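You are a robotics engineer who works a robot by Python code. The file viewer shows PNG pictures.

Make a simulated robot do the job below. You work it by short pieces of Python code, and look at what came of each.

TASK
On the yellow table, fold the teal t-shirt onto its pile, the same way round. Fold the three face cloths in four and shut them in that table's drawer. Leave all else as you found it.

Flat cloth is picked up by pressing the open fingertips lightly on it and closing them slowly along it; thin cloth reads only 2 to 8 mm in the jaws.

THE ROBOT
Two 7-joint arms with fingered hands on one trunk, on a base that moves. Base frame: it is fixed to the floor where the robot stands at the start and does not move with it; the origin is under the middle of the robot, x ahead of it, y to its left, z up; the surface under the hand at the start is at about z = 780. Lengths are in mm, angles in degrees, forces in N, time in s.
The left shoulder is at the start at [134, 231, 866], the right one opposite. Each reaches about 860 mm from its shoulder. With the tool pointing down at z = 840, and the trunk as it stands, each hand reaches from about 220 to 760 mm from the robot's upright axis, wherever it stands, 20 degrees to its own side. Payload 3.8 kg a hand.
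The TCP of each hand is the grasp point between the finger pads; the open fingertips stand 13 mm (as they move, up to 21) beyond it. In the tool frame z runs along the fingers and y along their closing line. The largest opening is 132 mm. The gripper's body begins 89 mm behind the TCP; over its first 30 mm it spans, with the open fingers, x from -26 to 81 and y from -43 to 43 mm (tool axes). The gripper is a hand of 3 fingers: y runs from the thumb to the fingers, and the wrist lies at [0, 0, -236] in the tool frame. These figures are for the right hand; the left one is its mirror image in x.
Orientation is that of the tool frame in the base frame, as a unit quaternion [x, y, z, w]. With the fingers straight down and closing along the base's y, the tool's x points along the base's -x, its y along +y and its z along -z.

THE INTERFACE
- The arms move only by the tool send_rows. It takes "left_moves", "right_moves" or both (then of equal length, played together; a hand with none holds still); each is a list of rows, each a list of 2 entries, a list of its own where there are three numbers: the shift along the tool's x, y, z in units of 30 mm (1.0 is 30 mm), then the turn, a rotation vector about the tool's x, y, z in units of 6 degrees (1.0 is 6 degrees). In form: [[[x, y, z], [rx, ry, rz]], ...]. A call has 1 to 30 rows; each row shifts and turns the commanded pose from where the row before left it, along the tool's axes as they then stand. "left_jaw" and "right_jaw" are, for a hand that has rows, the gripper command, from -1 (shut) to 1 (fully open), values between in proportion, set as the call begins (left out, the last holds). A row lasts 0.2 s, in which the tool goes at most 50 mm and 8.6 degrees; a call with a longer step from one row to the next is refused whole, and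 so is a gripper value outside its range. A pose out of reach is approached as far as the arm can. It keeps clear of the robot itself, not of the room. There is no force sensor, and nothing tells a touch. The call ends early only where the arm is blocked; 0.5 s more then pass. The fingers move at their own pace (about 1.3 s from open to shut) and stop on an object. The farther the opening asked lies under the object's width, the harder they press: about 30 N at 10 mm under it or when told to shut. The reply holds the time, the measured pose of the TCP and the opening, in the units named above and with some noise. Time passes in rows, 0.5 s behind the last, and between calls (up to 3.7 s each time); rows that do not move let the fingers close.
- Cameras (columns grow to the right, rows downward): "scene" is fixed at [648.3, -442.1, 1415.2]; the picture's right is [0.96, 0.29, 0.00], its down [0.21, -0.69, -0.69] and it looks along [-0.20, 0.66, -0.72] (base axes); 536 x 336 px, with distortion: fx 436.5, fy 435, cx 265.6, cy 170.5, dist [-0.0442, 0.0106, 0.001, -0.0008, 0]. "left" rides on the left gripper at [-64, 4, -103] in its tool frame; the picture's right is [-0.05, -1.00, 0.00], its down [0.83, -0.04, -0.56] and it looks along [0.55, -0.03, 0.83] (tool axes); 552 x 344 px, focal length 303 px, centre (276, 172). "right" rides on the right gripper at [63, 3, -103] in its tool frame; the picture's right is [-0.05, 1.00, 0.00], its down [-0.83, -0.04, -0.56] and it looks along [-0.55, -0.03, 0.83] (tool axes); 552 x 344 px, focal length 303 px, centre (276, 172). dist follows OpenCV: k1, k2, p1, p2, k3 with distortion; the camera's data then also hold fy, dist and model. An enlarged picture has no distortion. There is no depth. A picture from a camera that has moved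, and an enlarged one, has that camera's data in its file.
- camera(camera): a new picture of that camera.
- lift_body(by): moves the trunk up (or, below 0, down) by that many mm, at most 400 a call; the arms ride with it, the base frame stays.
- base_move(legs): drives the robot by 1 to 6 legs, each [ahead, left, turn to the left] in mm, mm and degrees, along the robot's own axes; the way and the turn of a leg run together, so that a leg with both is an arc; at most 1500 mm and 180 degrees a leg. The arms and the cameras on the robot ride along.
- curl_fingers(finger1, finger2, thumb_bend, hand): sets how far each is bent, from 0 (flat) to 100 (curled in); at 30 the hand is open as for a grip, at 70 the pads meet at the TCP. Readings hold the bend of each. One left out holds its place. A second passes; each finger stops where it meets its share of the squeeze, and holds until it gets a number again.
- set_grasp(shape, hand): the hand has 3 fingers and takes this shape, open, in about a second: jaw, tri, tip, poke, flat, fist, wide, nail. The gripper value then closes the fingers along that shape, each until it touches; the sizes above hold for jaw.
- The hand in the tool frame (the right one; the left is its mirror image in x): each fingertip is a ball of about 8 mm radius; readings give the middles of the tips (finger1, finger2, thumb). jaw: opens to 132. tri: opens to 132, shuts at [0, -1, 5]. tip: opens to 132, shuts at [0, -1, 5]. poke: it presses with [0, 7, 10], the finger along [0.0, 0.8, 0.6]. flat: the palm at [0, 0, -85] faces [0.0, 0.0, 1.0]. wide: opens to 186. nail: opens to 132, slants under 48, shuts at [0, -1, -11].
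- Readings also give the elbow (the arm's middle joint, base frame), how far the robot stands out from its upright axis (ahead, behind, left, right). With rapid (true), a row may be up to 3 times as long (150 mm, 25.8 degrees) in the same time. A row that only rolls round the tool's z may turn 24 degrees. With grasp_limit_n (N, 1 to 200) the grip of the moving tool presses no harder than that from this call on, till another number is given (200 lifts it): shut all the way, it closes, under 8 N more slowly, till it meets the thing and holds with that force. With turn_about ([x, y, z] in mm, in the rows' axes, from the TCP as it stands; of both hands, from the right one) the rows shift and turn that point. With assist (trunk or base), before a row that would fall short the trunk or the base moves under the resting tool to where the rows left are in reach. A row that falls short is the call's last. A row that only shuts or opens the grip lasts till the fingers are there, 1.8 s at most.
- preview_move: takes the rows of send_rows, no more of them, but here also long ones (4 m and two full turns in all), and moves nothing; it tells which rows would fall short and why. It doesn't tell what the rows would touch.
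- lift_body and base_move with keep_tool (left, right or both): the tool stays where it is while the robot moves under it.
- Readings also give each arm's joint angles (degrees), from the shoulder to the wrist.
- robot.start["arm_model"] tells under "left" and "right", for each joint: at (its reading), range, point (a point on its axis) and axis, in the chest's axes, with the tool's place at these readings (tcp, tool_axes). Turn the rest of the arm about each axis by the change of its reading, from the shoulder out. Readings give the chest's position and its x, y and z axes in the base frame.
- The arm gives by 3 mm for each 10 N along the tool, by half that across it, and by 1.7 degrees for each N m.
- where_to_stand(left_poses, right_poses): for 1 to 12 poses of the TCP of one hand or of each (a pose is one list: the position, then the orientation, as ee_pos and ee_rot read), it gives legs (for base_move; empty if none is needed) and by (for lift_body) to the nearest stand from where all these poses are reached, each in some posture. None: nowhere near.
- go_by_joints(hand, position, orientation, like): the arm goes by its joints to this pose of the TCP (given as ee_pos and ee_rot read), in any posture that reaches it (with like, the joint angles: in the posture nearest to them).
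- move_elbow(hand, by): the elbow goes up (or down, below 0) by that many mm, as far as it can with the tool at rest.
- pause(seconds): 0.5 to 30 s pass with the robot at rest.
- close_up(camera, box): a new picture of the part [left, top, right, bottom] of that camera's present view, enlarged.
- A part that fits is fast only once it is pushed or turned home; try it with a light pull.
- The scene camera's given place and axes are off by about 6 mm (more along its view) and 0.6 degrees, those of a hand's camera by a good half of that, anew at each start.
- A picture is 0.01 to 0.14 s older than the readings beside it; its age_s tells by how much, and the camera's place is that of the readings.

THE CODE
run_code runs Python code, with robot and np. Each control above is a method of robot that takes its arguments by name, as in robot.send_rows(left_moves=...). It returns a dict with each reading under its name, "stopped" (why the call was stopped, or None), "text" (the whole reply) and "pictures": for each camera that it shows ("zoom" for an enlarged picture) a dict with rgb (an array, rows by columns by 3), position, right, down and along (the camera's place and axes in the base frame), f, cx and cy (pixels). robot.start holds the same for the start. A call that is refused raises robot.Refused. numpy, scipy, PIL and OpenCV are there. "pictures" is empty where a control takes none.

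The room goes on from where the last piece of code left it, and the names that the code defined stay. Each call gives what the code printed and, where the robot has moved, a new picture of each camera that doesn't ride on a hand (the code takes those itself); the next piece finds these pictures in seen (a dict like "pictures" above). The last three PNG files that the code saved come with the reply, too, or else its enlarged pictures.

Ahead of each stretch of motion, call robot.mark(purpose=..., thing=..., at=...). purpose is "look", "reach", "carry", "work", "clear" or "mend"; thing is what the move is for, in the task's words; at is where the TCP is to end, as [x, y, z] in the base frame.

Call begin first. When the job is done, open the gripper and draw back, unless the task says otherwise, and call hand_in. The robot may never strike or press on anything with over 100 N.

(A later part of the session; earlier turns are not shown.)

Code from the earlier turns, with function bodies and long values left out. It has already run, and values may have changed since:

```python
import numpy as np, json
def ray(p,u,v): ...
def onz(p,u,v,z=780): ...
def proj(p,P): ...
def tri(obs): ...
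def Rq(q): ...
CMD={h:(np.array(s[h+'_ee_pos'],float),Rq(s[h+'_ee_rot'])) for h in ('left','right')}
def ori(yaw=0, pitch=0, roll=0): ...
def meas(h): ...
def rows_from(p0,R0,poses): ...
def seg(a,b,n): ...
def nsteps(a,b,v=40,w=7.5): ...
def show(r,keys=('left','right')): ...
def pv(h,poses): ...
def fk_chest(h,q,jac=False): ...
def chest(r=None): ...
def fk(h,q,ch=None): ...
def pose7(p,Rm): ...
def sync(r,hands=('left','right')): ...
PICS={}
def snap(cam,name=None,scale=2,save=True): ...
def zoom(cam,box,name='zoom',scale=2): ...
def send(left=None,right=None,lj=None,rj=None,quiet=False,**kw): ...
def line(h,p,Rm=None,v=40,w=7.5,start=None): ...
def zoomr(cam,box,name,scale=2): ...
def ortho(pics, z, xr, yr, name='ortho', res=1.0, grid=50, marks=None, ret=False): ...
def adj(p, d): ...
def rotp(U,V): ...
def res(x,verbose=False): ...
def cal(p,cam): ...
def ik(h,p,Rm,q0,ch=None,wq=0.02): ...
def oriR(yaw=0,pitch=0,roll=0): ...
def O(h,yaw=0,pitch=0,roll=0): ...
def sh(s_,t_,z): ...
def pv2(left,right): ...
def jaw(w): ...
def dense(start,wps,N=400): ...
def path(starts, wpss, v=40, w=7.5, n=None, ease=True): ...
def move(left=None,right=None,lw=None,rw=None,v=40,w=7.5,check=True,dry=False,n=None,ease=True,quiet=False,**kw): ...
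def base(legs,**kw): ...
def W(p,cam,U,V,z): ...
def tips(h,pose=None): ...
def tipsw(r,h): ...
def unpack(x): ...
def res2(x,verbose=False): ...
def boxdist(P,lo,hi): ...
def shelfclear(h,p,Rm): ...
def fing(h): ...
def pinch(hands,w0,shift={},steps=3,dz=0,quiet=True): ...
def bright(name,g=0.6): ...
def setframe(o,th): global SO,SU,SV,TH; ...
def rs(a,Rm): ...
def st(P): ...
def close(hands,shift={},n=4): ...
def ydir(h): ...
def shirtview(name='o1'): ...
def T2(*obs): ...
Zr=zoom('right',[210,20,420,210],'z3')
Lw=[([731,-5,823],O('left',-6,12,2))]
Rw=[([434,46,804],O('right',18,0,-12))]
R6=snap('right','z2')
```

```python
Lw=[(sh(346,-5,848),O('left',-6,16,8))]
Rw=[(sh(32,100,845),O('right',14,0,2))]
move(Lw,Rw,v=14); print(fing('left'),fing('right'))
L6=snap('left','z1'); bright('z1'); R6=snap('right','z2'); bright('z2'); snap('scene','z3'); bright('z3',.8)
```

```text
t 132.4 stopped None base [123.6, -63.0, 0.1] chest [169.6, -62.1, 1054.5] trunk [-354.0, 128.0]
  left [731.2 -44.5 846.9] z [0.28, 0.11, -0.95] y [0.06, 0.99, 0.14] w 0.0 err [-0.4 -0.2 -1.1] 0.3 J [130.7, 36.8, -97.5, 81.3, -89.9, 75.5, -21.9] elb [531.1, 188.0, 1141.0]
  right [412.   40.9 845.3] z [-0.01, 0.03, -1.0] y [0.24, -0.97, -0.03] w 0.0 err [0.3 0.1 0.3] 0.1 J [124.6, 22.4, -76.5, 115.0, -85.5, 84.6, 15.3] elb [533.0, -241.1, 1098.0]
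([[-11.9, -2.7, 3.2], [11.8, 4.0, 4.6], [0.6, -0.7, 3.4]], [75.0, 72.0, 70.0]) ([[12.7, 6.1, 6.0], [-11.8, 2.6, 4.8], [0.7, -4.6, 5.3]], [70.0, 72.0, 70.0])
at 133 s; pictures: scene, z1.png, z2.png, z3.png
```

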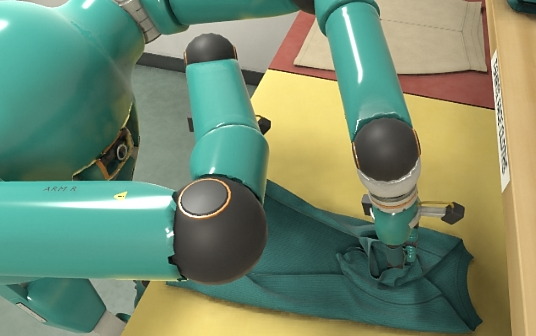

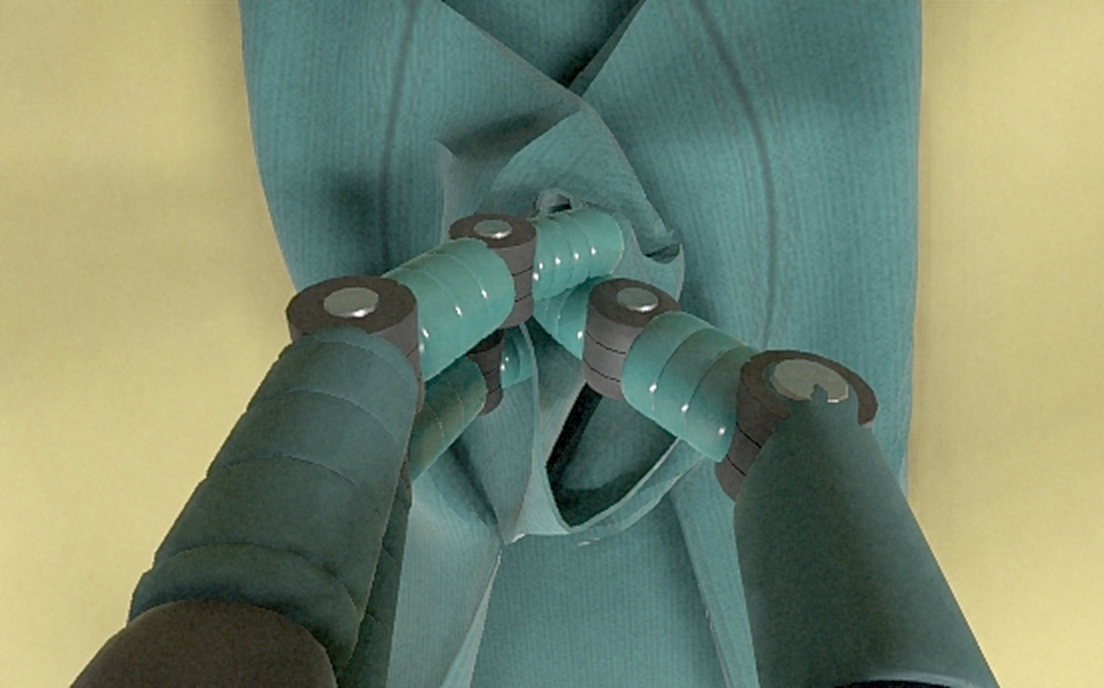

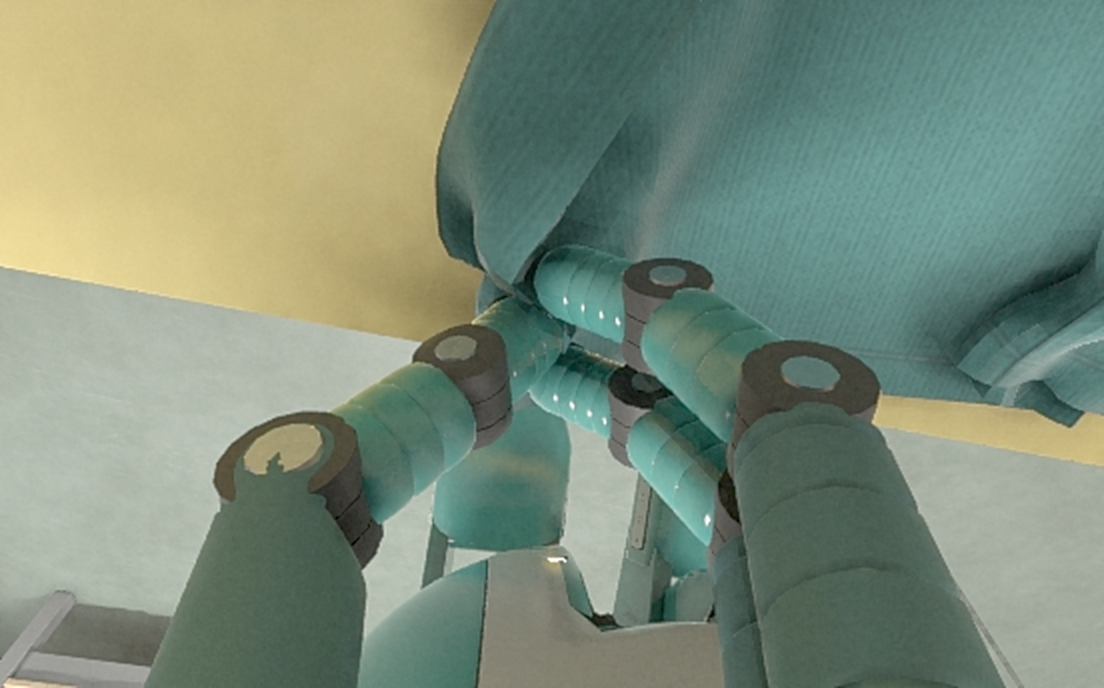

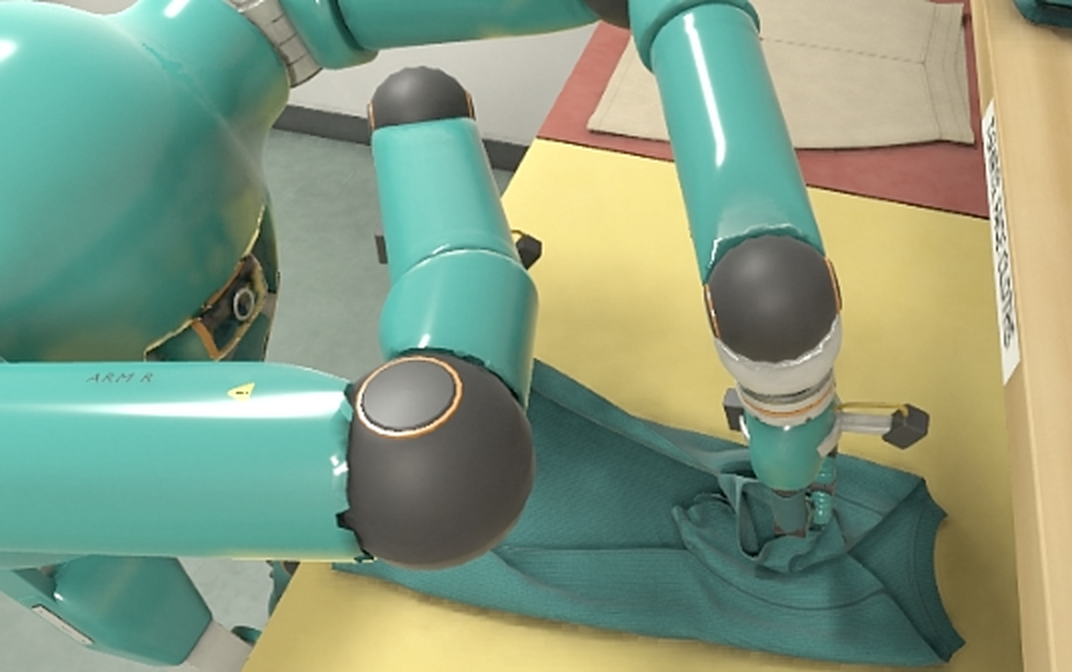

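```python
setframe([371,-60],3.6); print(st(CMD['left'][0]),st(CMD['right'][0]))
Lw=[(sh(358,-35,842),O('left',-4,18,14)),(sh(356,-58,828),O('left',-2,20,20))]
Rw=[(sh(45,68,836),O('right',10,0,18)),(sh(43,44,818),O('right',6,0,32))]
move(Lw,Rw,v=14); print(fing('left'),fing('right'))
L6=snap('left','z1'); bright('z1'); R6=snap('right','z2'); bright('z2'); snap('scene','z3'); bright('z3',.8)
```

```text
[360.9  -6.9] [46.9 98.1]
t 134.5 stopped None base [123.6, -63.0, 0.1] chest [169.8, -61.9, 1053.0] trunk [-354.0, 128.0]
  left [729.3 -96.2 828.2] z [0.33, 0.33, -0.88] y [-0.09, 0.94, 0.32] w 0.0 err [-0.6 -0.7  0.2] 0.2 J [132.1, 18.0, -101.7, 65.0, -92.2, 84.5, -13.6] elb [523.9, 84.0, 1119.2]
  right [411.2 -13.9 817.9] z [-0.06, 0.53, -0.85] y [0.09, -0.84, -0.53] w 0.0 err [ 0.  -0.5 -0.1] 0.3 J [101.9, 50.6, -73.3, 140.6, -107.8, 60.3, 18.5] elb [510.9, -425.0, 1016.9]
([[-11.9, -2.7, 3.2], [11.8, 3.4, 5.0], [0.6, -0.7, 3.4]], [75.0, 72.0, 70.0]) ([[11.7, 8.0, 5.7], [-11.4, -5.9, 1.3], [-0.4, -2.6, 4.1]], [70.0, 76.0, 70.0])
at 135 s; pictures: scene, z1.png, z2.png, z3.png
```

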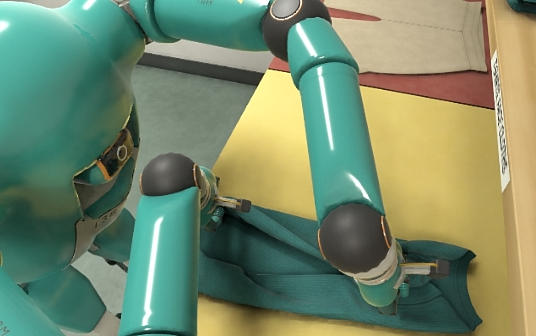

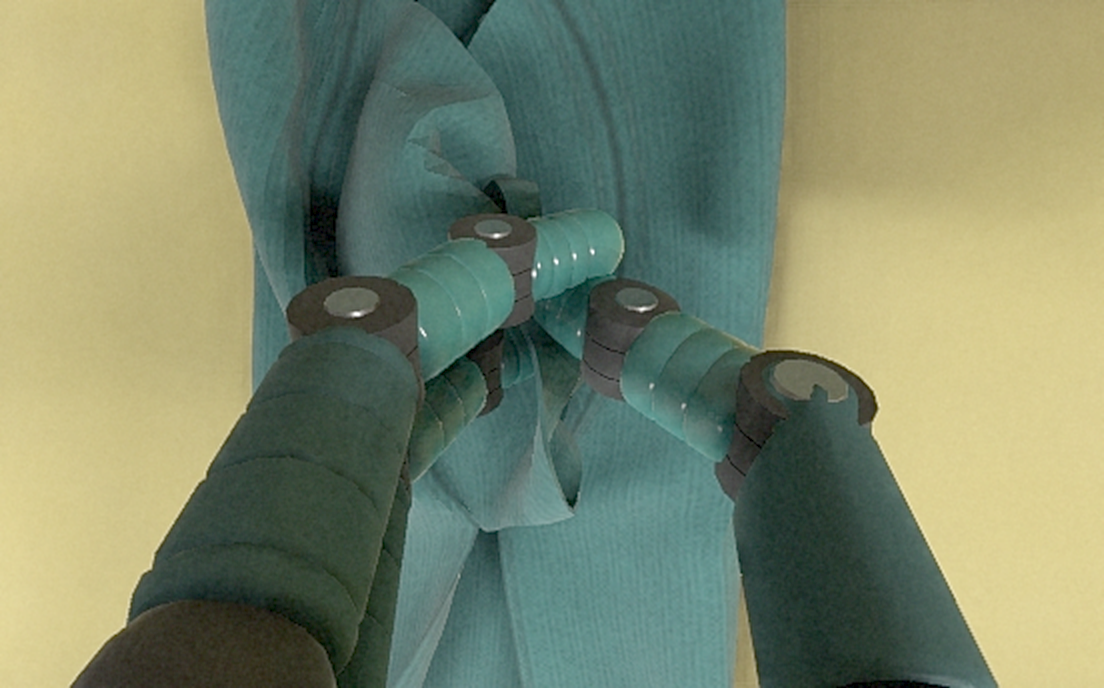

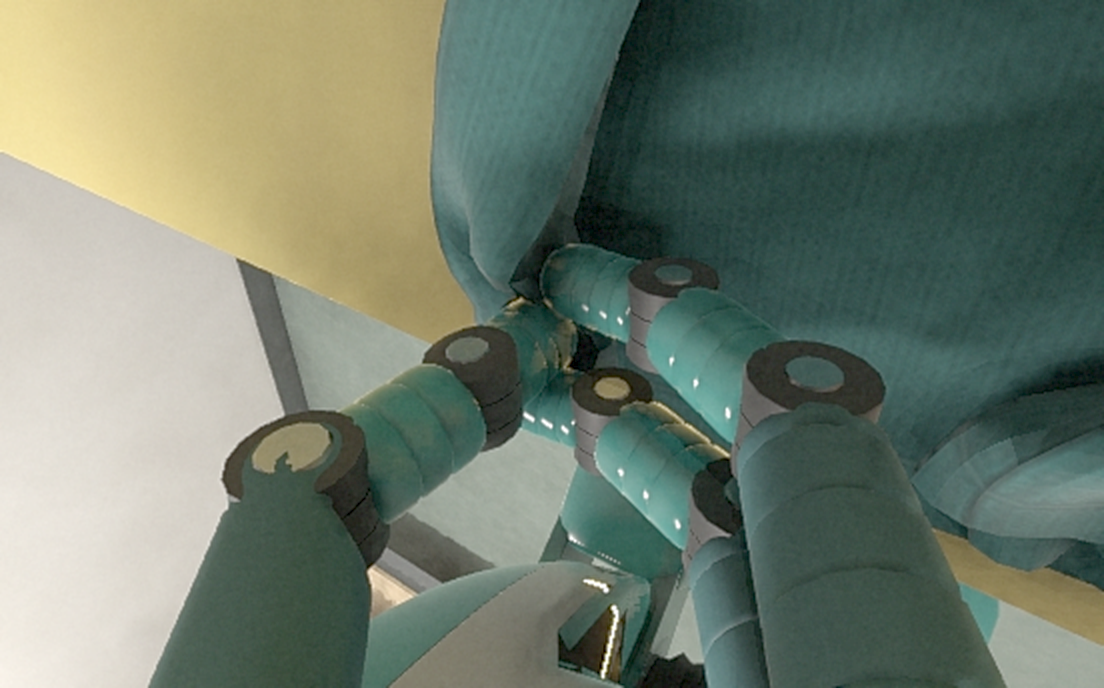

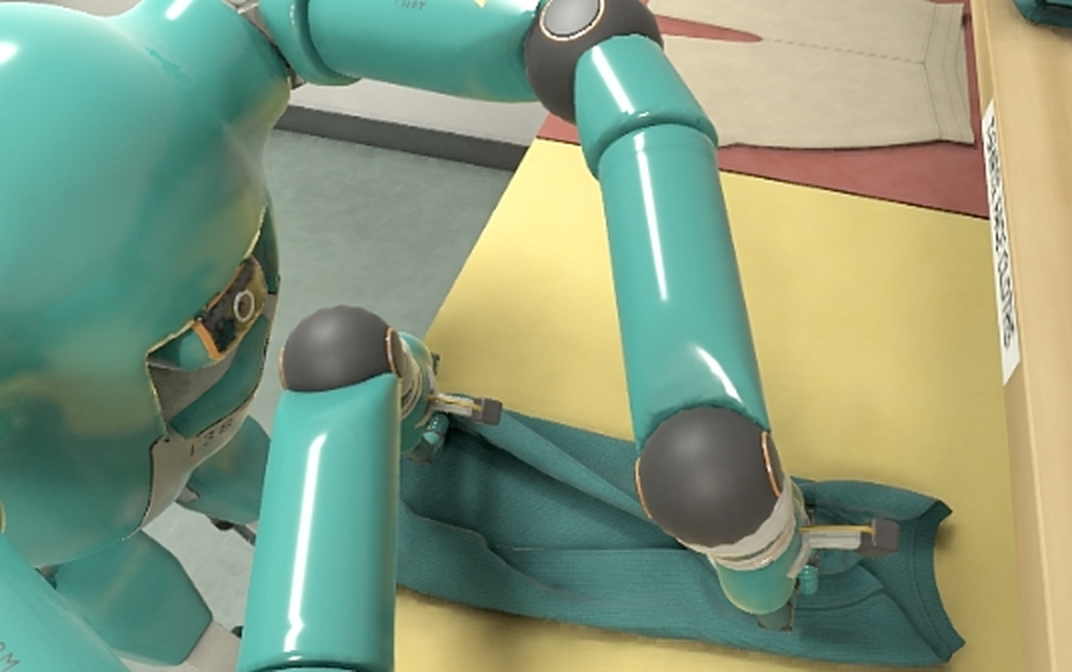

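```python
Lw=[(sh(360,20,890),O('left',0,26,14)),(sh(362,120,915),O('left',2,32,4))]
Rw=[(sh(48,62,832),O('right',8,0,22)),(sh(52,90,843),O('right',10,0,10))]
P=path([CMD['left'],CMD['right']],[Lw,Rw],v=25); print([round(shelfclear('left',*q_)) for q_ in P[0]])
move(Lw,Rw,v=24); print(fing('left'),fing('right'))
L6=snap('left','z1'); bright('z1'); R6=snap('right','z2'); bright('z2'); snap('scene','z3'); bright('z3',.8)
```

```text
[90, 89, 78, 66, 56, 50, 45, 43, 43, 43]
t 137.2 stopped None base [123.6, -63.0, 0.1] chest [169.9, -62.2, 1052.9] trunk [-354.0, 128.0]
  left [724.   82.2 914.4] z [0.53, 0.09, -0.84] y [-0.07, 1.0, 0.06] w 0.0 err [-0.8 -0.3 -0.6] 0.2 J [138.6, 63.6, -102.9, 110.8, -104.5, 70.1, -6.0] elb [473.8, 320.9, 1191.9]
  right [417.5  32.4 843. ] z [-0.04, 0.17, -0.98] y [0.17, -0.97, -0.18] w 0.0 err [ 0.3 -0.7  0. ] 0.5 J [120.2, 29.4, -74.7, 121.3, -89.6, 78.9, 18.2] elb [538.8, -285.1, 1080.8]
([[-11.6, -4.0, 3.0], [11.8, 3.4, 5.0], [0.0, 0.5, 2.4]], [75.0, 72.0, 70.0]) ([[11.9, 8.5, 5.6], [-11.4, -5.9, 1.3], [-0.4, -2.6, 4.1]], [70.0, 76.0, 70.0])
at 138 s; pictures: scene, z1.png, z2.png, z3.png
```

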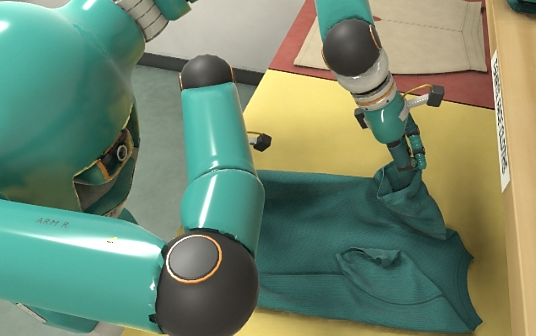

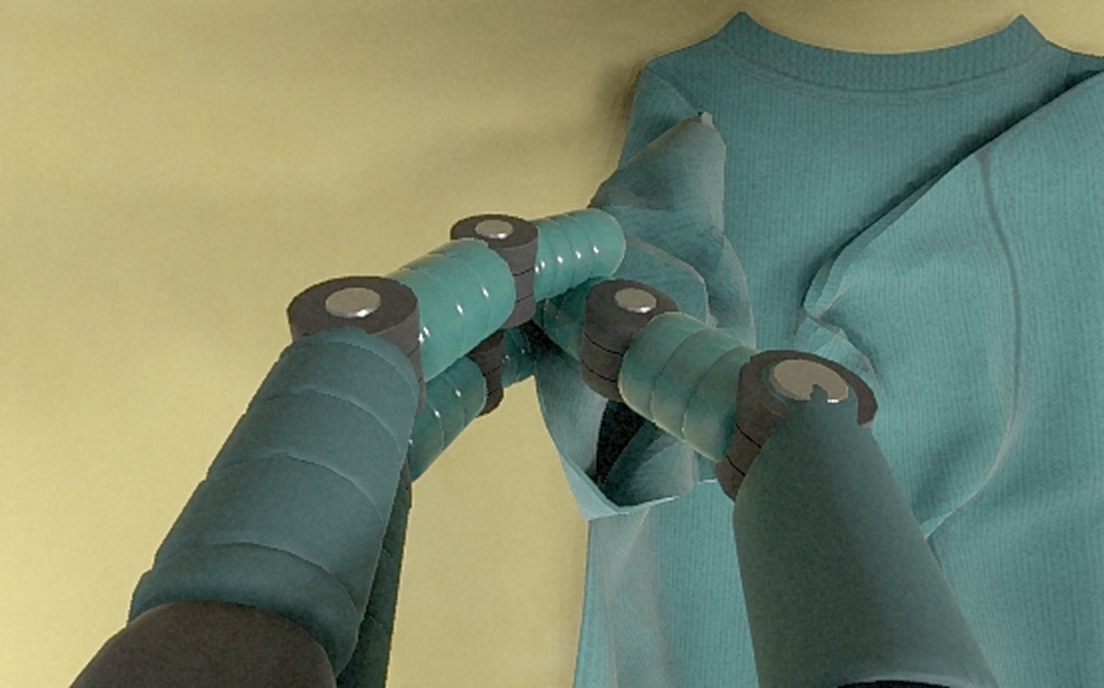

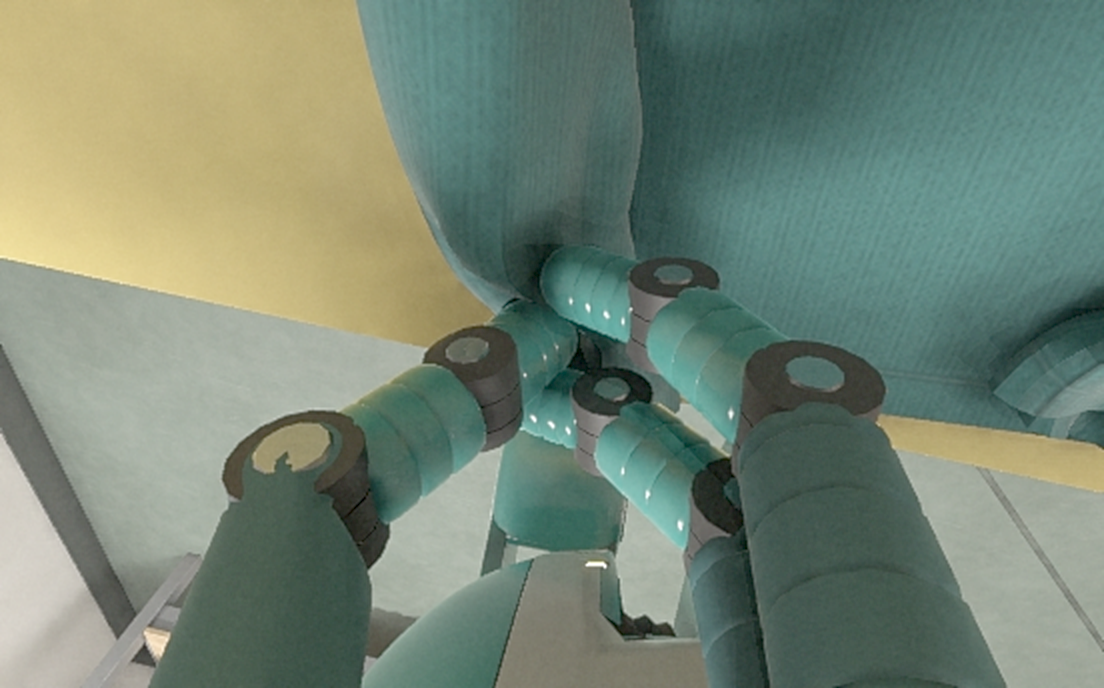

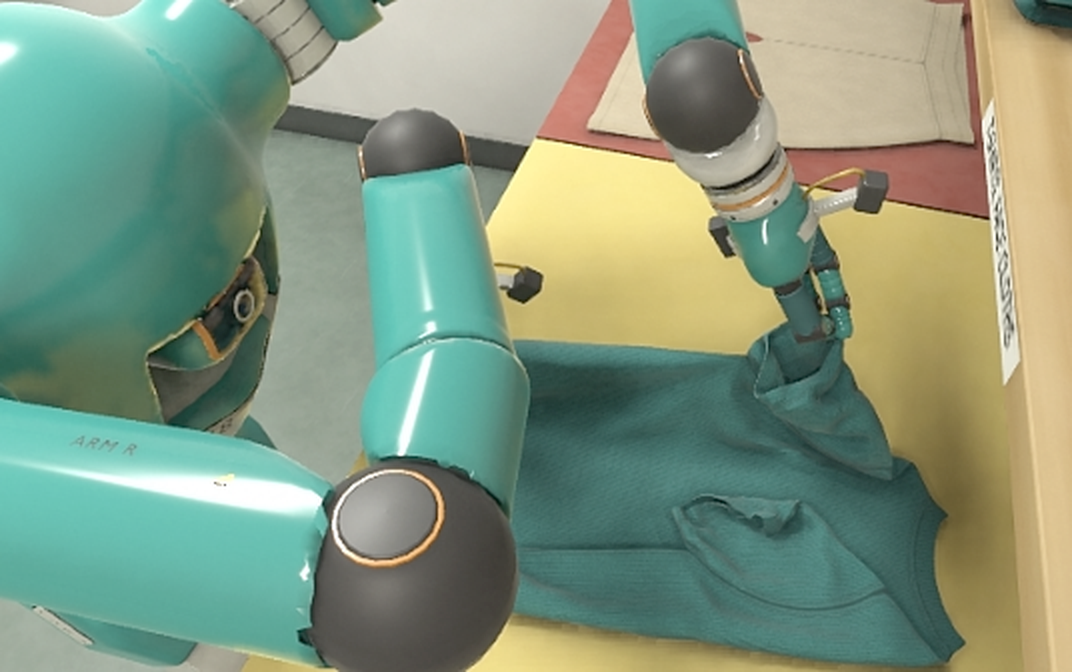

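```python
robot.mark(purpose='work',thing="the t-shirt's left side",at=sh(364,-20,832).tolist())
Lw=[(sh(364,85,928),O('left',2,32,8)),(sh(364,10,890),O('left',0,26,16)),(sh(364,-20,834),O('left',-2,20,20))]
Rw=[(sh(52,82,843),O('right',10,0,14)),(sh(47,60,834),O('right',8,0,24)),(sh(44,44,818),O('right',6,0,32))]
move(Lw,Rw,v=24); print(fing('left'),fing('right'))
L6=snap('left','z1'); bright('z1'); R6=snap('right','z2'); bright('z2'); shirtview()
for U,V in ((437,100),): print(st(W(R6,'right',U,V,795)))
```

```text
t 139.9 stopped None base [123.5, -63.0, 0.1] chest [169.8, -61.8, 1054.1] trunk [-354.0, 128.0]
  left [735.3 -56.9 833.4] z [0.34, 0.33, -0.88] y [-0.08, 0.94, 0.32] w 0.0 err [-0.2  0.2 -0.6] 0.3 J [131.9, 25.0, -102.0, 72.3, -93.7, 83.6, -13.2] elb [529.9, 122.0, 1129.0]
  right [412.  -13.5 818.7] z [-0.06, 0.53, -0.85] y [0.09, -0.84, -0.53] w 0.0 err [-0.2 -0.2  0.7] 0.2 J [101.3, 50.5, -73.1, 140.6, -108.3, 60.5, 18.5] elb [509.9, -426.0, 1016.0]
([[-11.6, -4.0, 3.0], [11.8, 3.4, 5.0], [0.0, 0.5, 2.4]], [75.0, 72.0, 70.0]) ([[12.5, 6.2, 5.6], [-11.4, -5.9, 1.3], [-0.4, -2.6, 4.1]], [70.0, 76.0, 70.0])
[81.7 88.2]
at 140 s; pictures: scene, z1.png, z2.png, o1.png
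```

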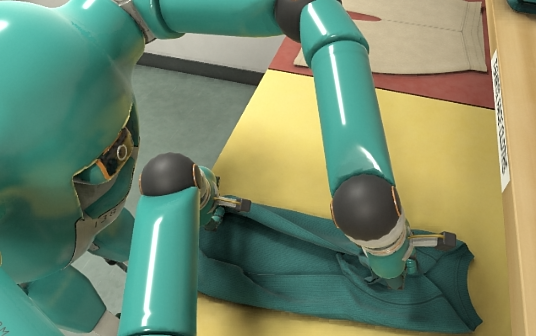

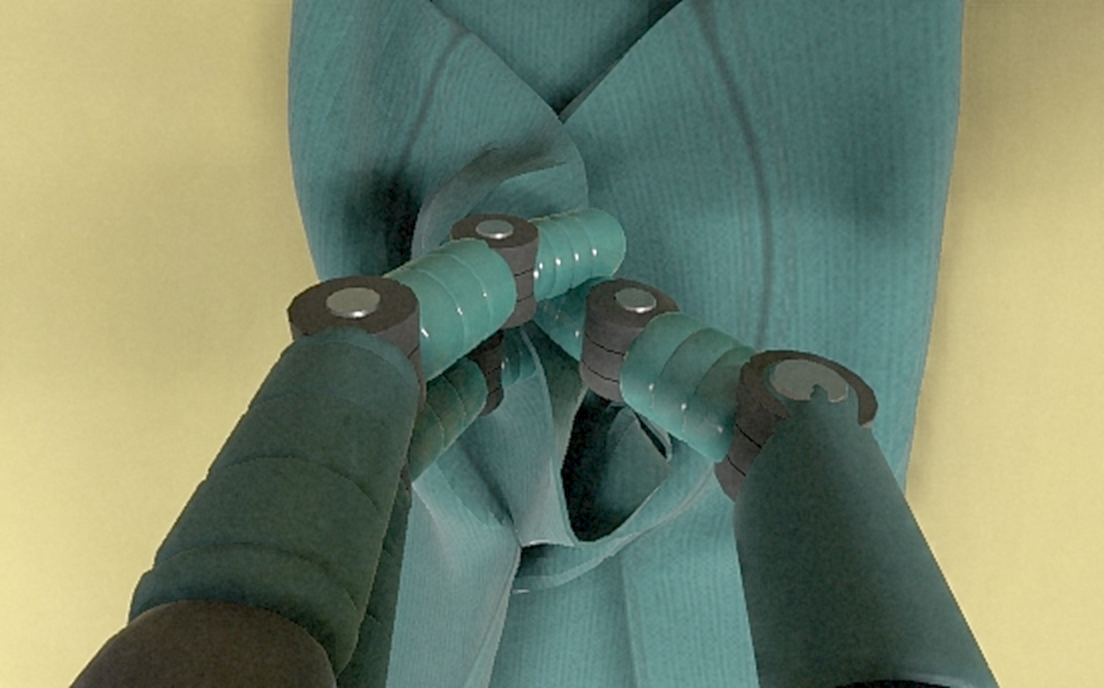

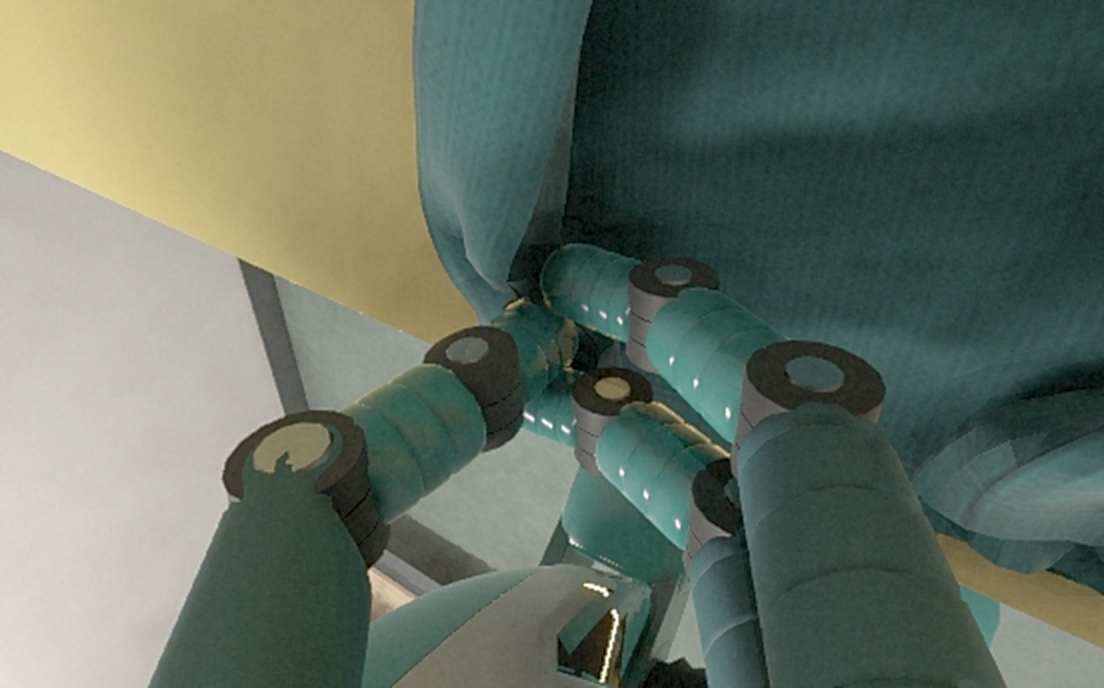

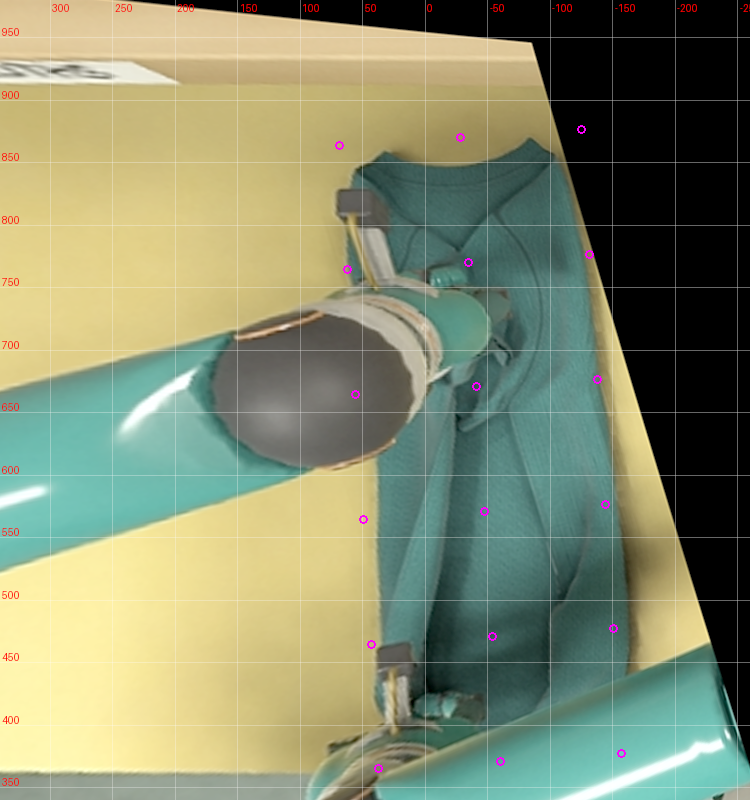

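```python
robot.mark(purpose='clear',thing="the t-shirt's left side",at=sh(360,0,880).tolist())
pl,Rl=CMD['left']; pr,Rr=CMD['right']
Lr=[(pl,Rl),(pl+[0,-3,0],Rl),(pl+[0,-8,6],O('left',-2,20,17)),(pl+[0,-8,22],O('left',-2,21,14)),(pl+[0,5,45],O('left',-2,24,11)),(pl+[3,30,55],O('left',-2,27,7)),(pl+[6,60,55],O('left',-2,27,2))]
Rr_=[(pr,Rr),(sh(44,36,816),O('right',6,0,26)),(sh(44,20,812),O('right',6,0,19)),(sh(44,0,812),O('right',6,0,12)),(sh(46,-16,818),O('right',6,0,6)),(sh(56,-26,850),O('right',6,3,2)),(sh(80,-40,880),O('right',6,7,0))]
print(pv2(Lr,Rr_))
send(Lr,Rr_,lj=jaw(28),rj=jaw(28))
snap('left','z1'); bright('z1'); snap('right','z2'); bright('z2')
```

```text
every row is in reach
t 143.3 stopped None base [123.5, -63.0, 0.1] chest [170.0, -61.7, 1052.6] trunk [-354.0, 128.0]
  left [741.2   3.  888.6] z [0.46, 0.02, -0.89] y [0.02, 1.0, 0.03] w 28.9 err [-0.3  0.1 -0.4] 0.2 J [134.4, 51.1, -98.7, 97.8, -99.0, 68.4, -12.2] elb [509.0, 260.9, 1168.7]
  right [452.9 -94.4 880.1] z [0.12, 0.01, -0.99] y [0.11, -0.99, -0.0] w 29.6 err [-0.5  0.5  0.1] 0.3 J [124.1, 48.1, -72.8, 135.1, -84.2, 88.5, 18.6] elb [522.1, -380.9, 1127.0]
at 143 s; pictures: scene, z1.png, z2.png
```

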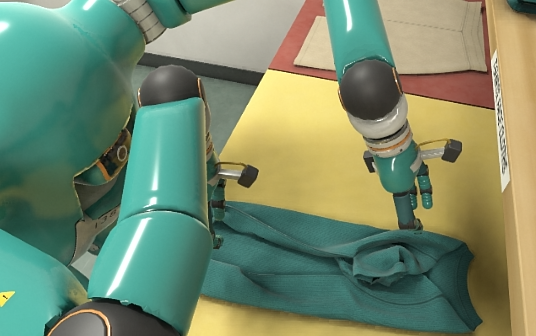

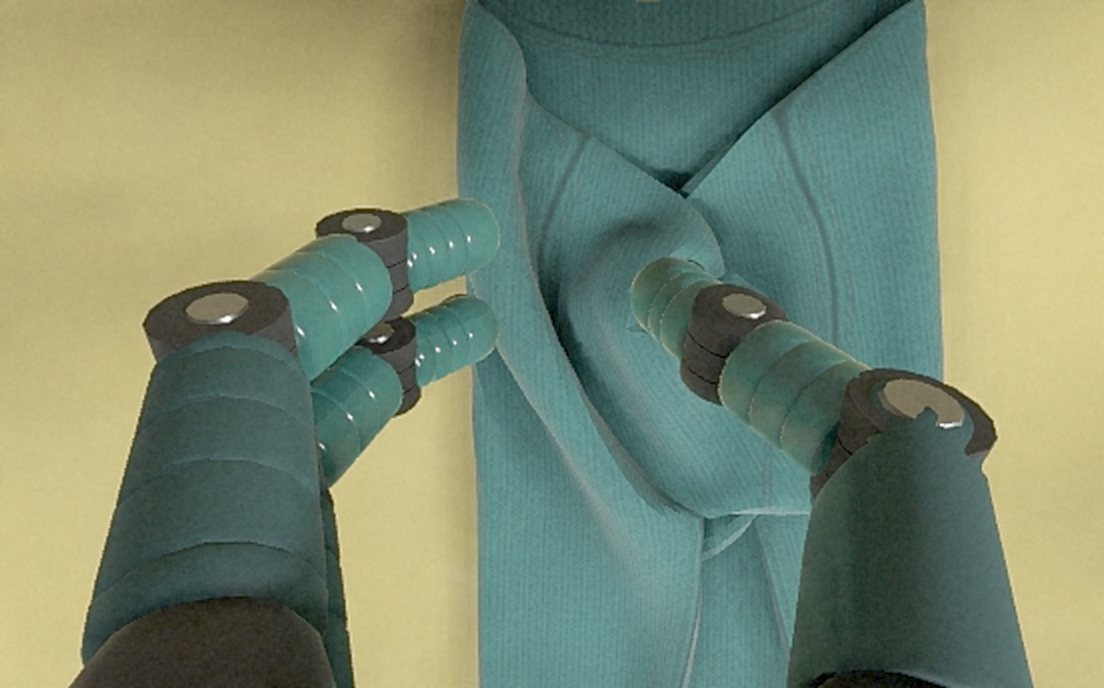

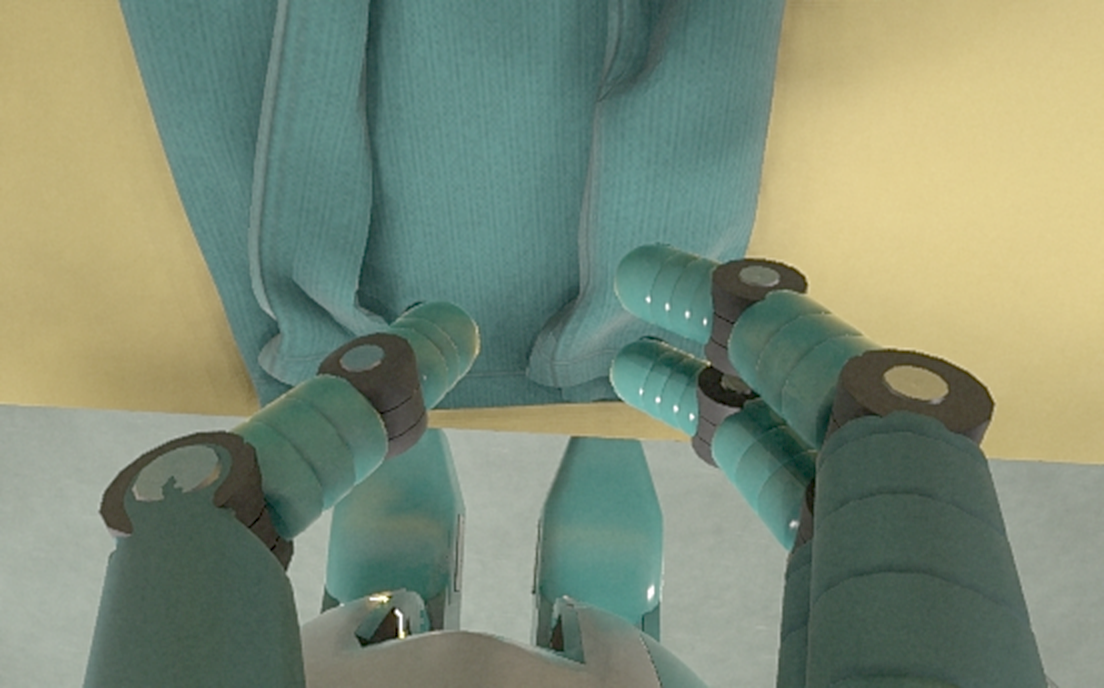

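```python
Lq,Rq_=PICS['z1'],PICS['z2']
for U,V,z in ((470,3,800),(458,150,800),(478,687,793),(922,0,795),(942,360,792)): print('L',W(Lq,'left',U,V,z),st(W(Lq,'left',U,V,z)))
for U,V,z in ((122,0,790),(258,400,788),(783,0,790),(750,255,790),(430,408,784),(610,402,784)): print('R',W(Rq_,'right',U,V,z),st(W(Rq_,'right',U,V,z)))
Zs=zoom('scene',[340,215,500,336],'z3'); bright('z3',.7)
ortho([cal(Lq,'left'),cal(Rq_,'right')],795,(340,900),(-200,100),'o1',res=0.7); bright('o1',.7)
```

```text
L [836.3  38.9 800. ] [470.6  69.5]
L [788.1  42.3 800. ] [422.7  75.9]
L [580.1  32.6 793. ] [214.5  79.3]
L [ 843.4 -114.9  795. ] [468.  -84.5]
L [ 719.3 -137.7  792. ] [342.7 -99.4]
R [512.1  34.6 790. ] [146.8  85.6]
R [373.3  17.3 788. ] [ 7.2 77. ]
R [ 523.7 -160.2  790. ] [ 146.1 -109.6]
R [ 445.5 -166.5  790. ] [  67.6 -111. ]
R [371.  -50.6 784. ] [0.6 9.4]
R [ 378.2 -124.3  784. ] [  3.1 -64.6]
at 143 s; pictures: z3.png, o1.png
```

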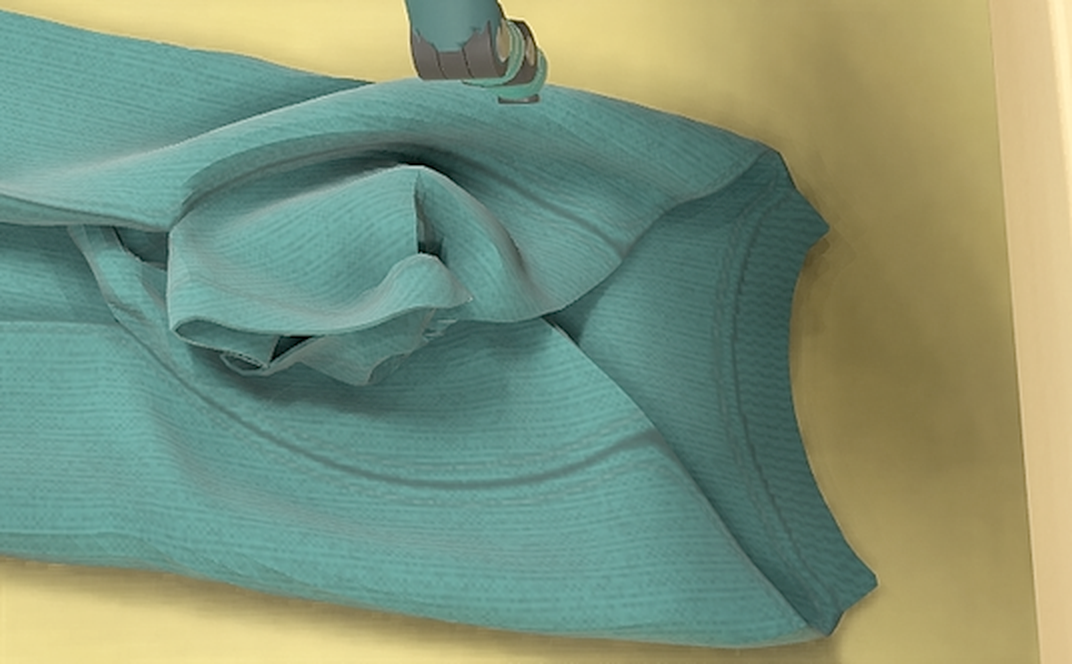

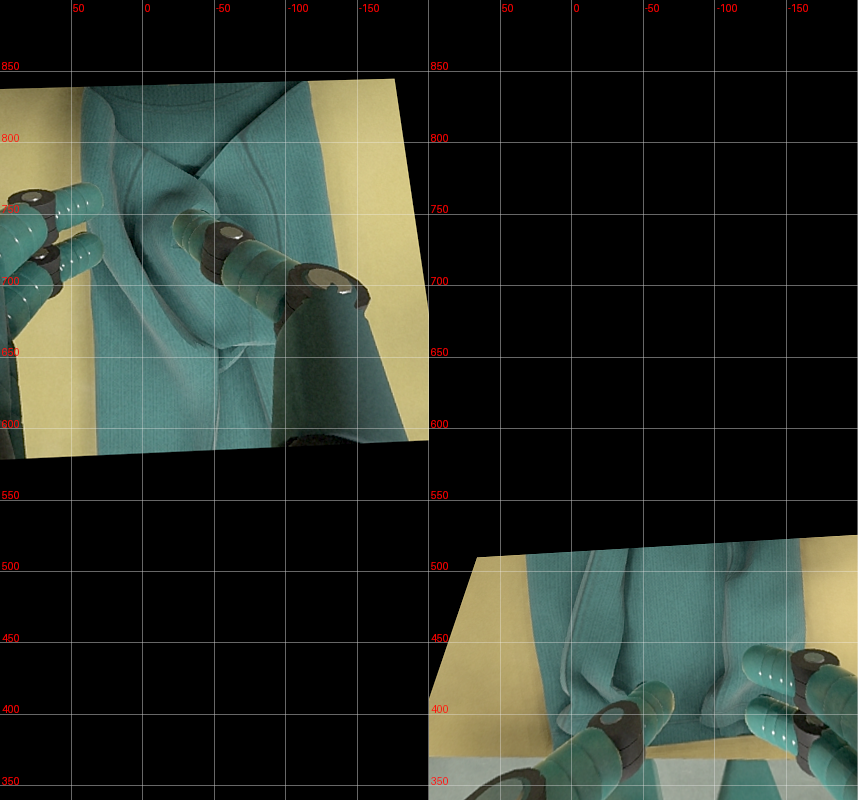

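```python
for a,b in (((622,252),(585,135)),((775,150),(468,2)),((553,316),(685,195)),((655,432),(782,113)),((170,235),(705,515)),((828,638),(920,0))):
    X,e=T2((Zs,'scene',*a),(Lq,'left',*b)); print(X,st(X),np.round(e,1))
```

```text
[796.2  -1.8 797.5] [428.1  31.4] [1.3 1.3]
[834.9  38.3 811.5] [469.2  68.9] [2.8 2.8]
[775.6 -36.2 806.4] [405.3  -1.7] [1.1 1.1]
[804.  -66.5 807.1] [431.7 -33.7] [2. 2.]
[664.8 -47.7 815.1] [294.   -6.2] [0.4 0.4]
[ 847.5 -112.   800.4] [472.2 -81.9] [5.9 5.9]
at 143 s; pictures: none, as the robot has not moved
```

```python
robot.mark(purpose='work',thing="the t-shirt's left shoulder fold",at=[772,12,806])
Lw=[([770,3,845],O('left',2,18,0)),([772,2,806],O('left',4,12,2))]
Rw=[([580,-170,885],O('right',5,14,0)),([700,-215,880],O('right',4,24,3))]
move(Lw,Rw,lw=4,rw=44,v=32)
snap('left','z1'); bright('z1')
p,Rm=CMD['left']
send(left=[(p+[0,3,-1],Rm),(p+[0,7,-3],Rm),(p+[0,10,-4],Rm),(p+[0,10,-4],Rm)],lj=jaw(64))
snap('left','z2'); bright('z2'); Zs=zoom('scene',[340,215,500,336],'z3'); bright('z3',.7)
```

```text
t 145.8 stopped None base [123.5, -63.0, 0.1] chest [169.7, -61.9, 1054.1] trunk [-354.0, 128.0]
  left [772.    1.9 806.1] z [0.21, 0.05, -0.98] y [-0.07, 1.0, 0.04] w 3.1 err [ 0.  -0.1  0.1] 0.4 J [124.1, 39.7, -97.2, 71.6, -86.5, 70.7, -26.9] elb [535.0, 211.9, 1107.0]
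  right [ 700.  -214.7  879.4] z [0.4, 0.08, -0.91] y [0.09, -0.99, -0.05] w 44.9 err [ 0.   0.3 -0.6] 0.2 J [112.5, 69.7, -74.2, 112.1, -103.3, 75.2, -24.0] elb [466.1, -497.9, 1101.9]
t 146.8 stopped None base [123.5, -63.0, 0.1] chest [169.7, -61.9, 1054.1] trunk [-354.0, 128.0]
  left [771.5  12.2 801.6] z [0.21, 0.05, -0.98] y [-0.07, 1.0, 0.04] w 63.2 err [-0.5  0.2 -0.4] 0.4 J [123.6, 41.1, -97.5, 72.9, -87.0, 70.0, -27.0] elb [534.1, 221.1, 1106.1]
at 147 s; pictures: scene, z1.png, z2.png, z3.png
```

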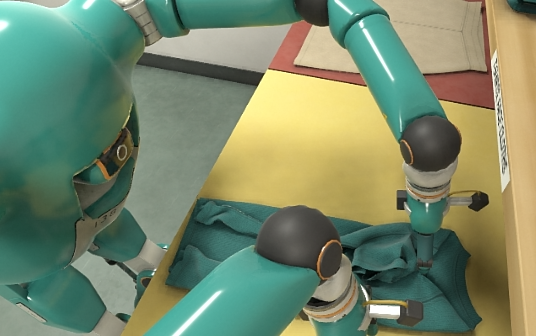

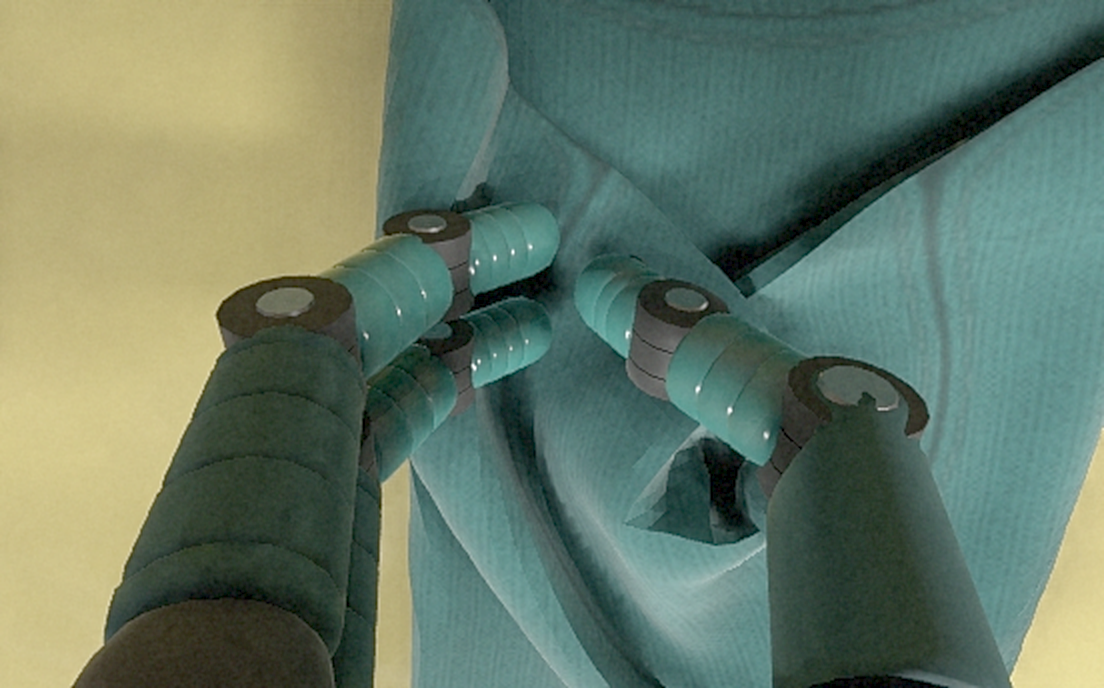

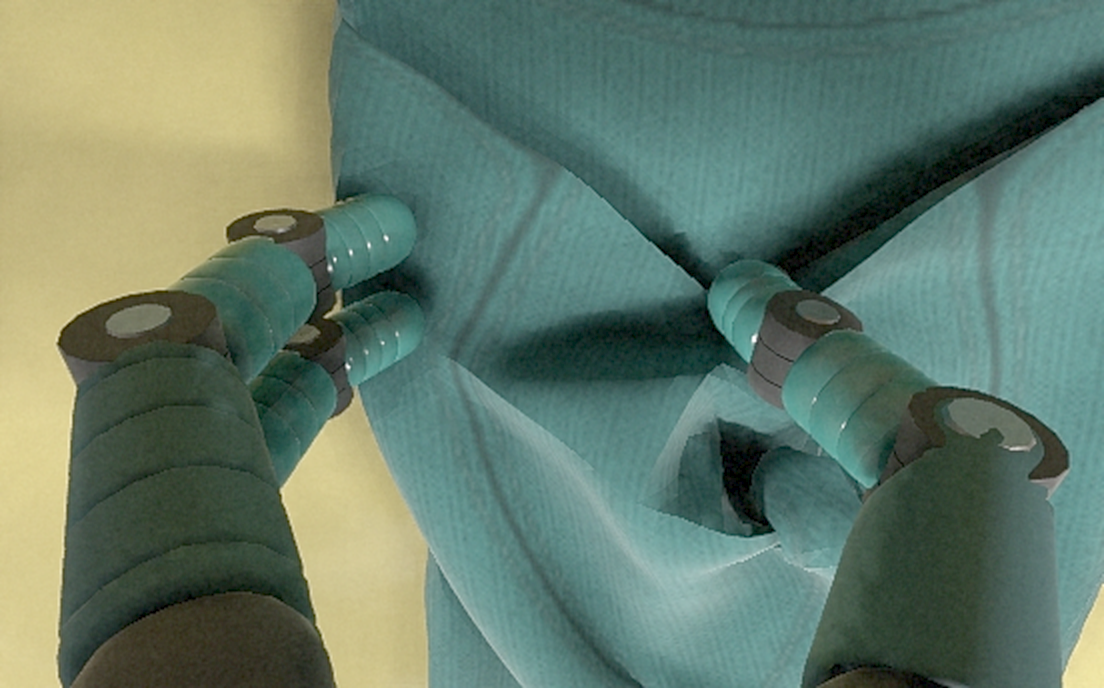

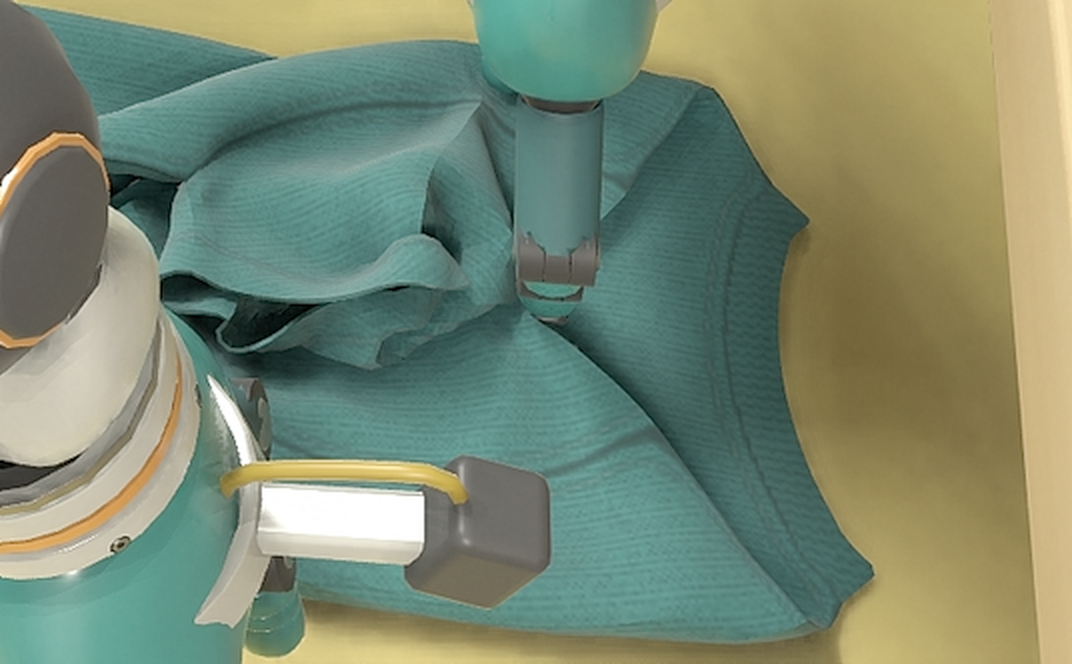

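```python
def tipsat(w): y=w/2+8; return np.array([[12,y,5],[-12,y,5],[0,-y,4.3]])
def zfor(Rm,w,zs=781.7): return zs+8-Rm.apply(tipsat(w))[:,2].min()
OL=O('left',-10,16,-11); ORr=O('right',16,16,11)
print(zfor(OL,38),zfor(ORr,38),OL.apply(tipsat(38)),ORr.apply(tipsat(38)))
robot.mark(purpose='reach',thing="the t-shirt's shoulders",at=[806,48,800])
Lw=[([775,20,830],O('left',0,20,-3)),([800,48,835],O('left',-10,22,-11))]
Rw=[([750,-165,862],O('right',9,24,6)),([808,-100,838],O('right',16,22,11))]
P=path([CMD['left'],CMD['right']],[Lw,Rw],v=25); print([round(shelfclear('left',*q_)) for q_ in P[0]],[round(shelfclear('right',*q_)) for q_ in P[1]])
print(shelfclear('left',np.array([806,48,800]),OL),shelfclear('right',np.array([815,-98,800]),ORr))
move(Lw,Rw,lw=38,rw=38,v=26)
L6=snap('left','z1'); bright('z1'); R6=snap('right','z2'); bright('z2')
```

```text
802.6779205448948 802.6779205448948 [[ -4.2  26.7 -13. ]
 [ 18.5  22.7  -6.4]
 [ -5.  -26.9   0.9]] [[ 20.8 -20.6  -6.4]
 [ -1.4 -27.  -13. ]
 [ -7.8  26.2   0.9]]
[35, 37, 41, 45, 41, 35, 27, 24] [74, 72, 74, 64, 46, 30, 16, 11]
29.806232646627365 26.12638873913494
t 149.6 stopped None base [123.5, -63.0, 0.1] chest [170.1, -61.9, 1052.6] trunk [-354.0, 128.0]
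  left [800.3  49.  834.4] z [0.33, -0.25, -0.91] y [0.24, 0.96, -0.18] w 37.8 err [ 0.3  1.  -0.6] 0.2 J [119.9, 57.1, -92.5, 81.4, -84.0, 53.7, -50.9] elb [506.8, 308.0, 1106.9]
  right [ 808.8 -100.3  838. ] z [0.3, 0.29, -0.91] y [0.34, -0.92, -0.18] w 37.4 err [ 0.8 -0.3  0. ] 0.2 J [111.4, 44.8, -73.1, 71.6, -93.6, 65.4, -56.2] elb [529.1, -380.9, 1054.9]
at 150 s; pictures: scene, z1.png, z2.png
```

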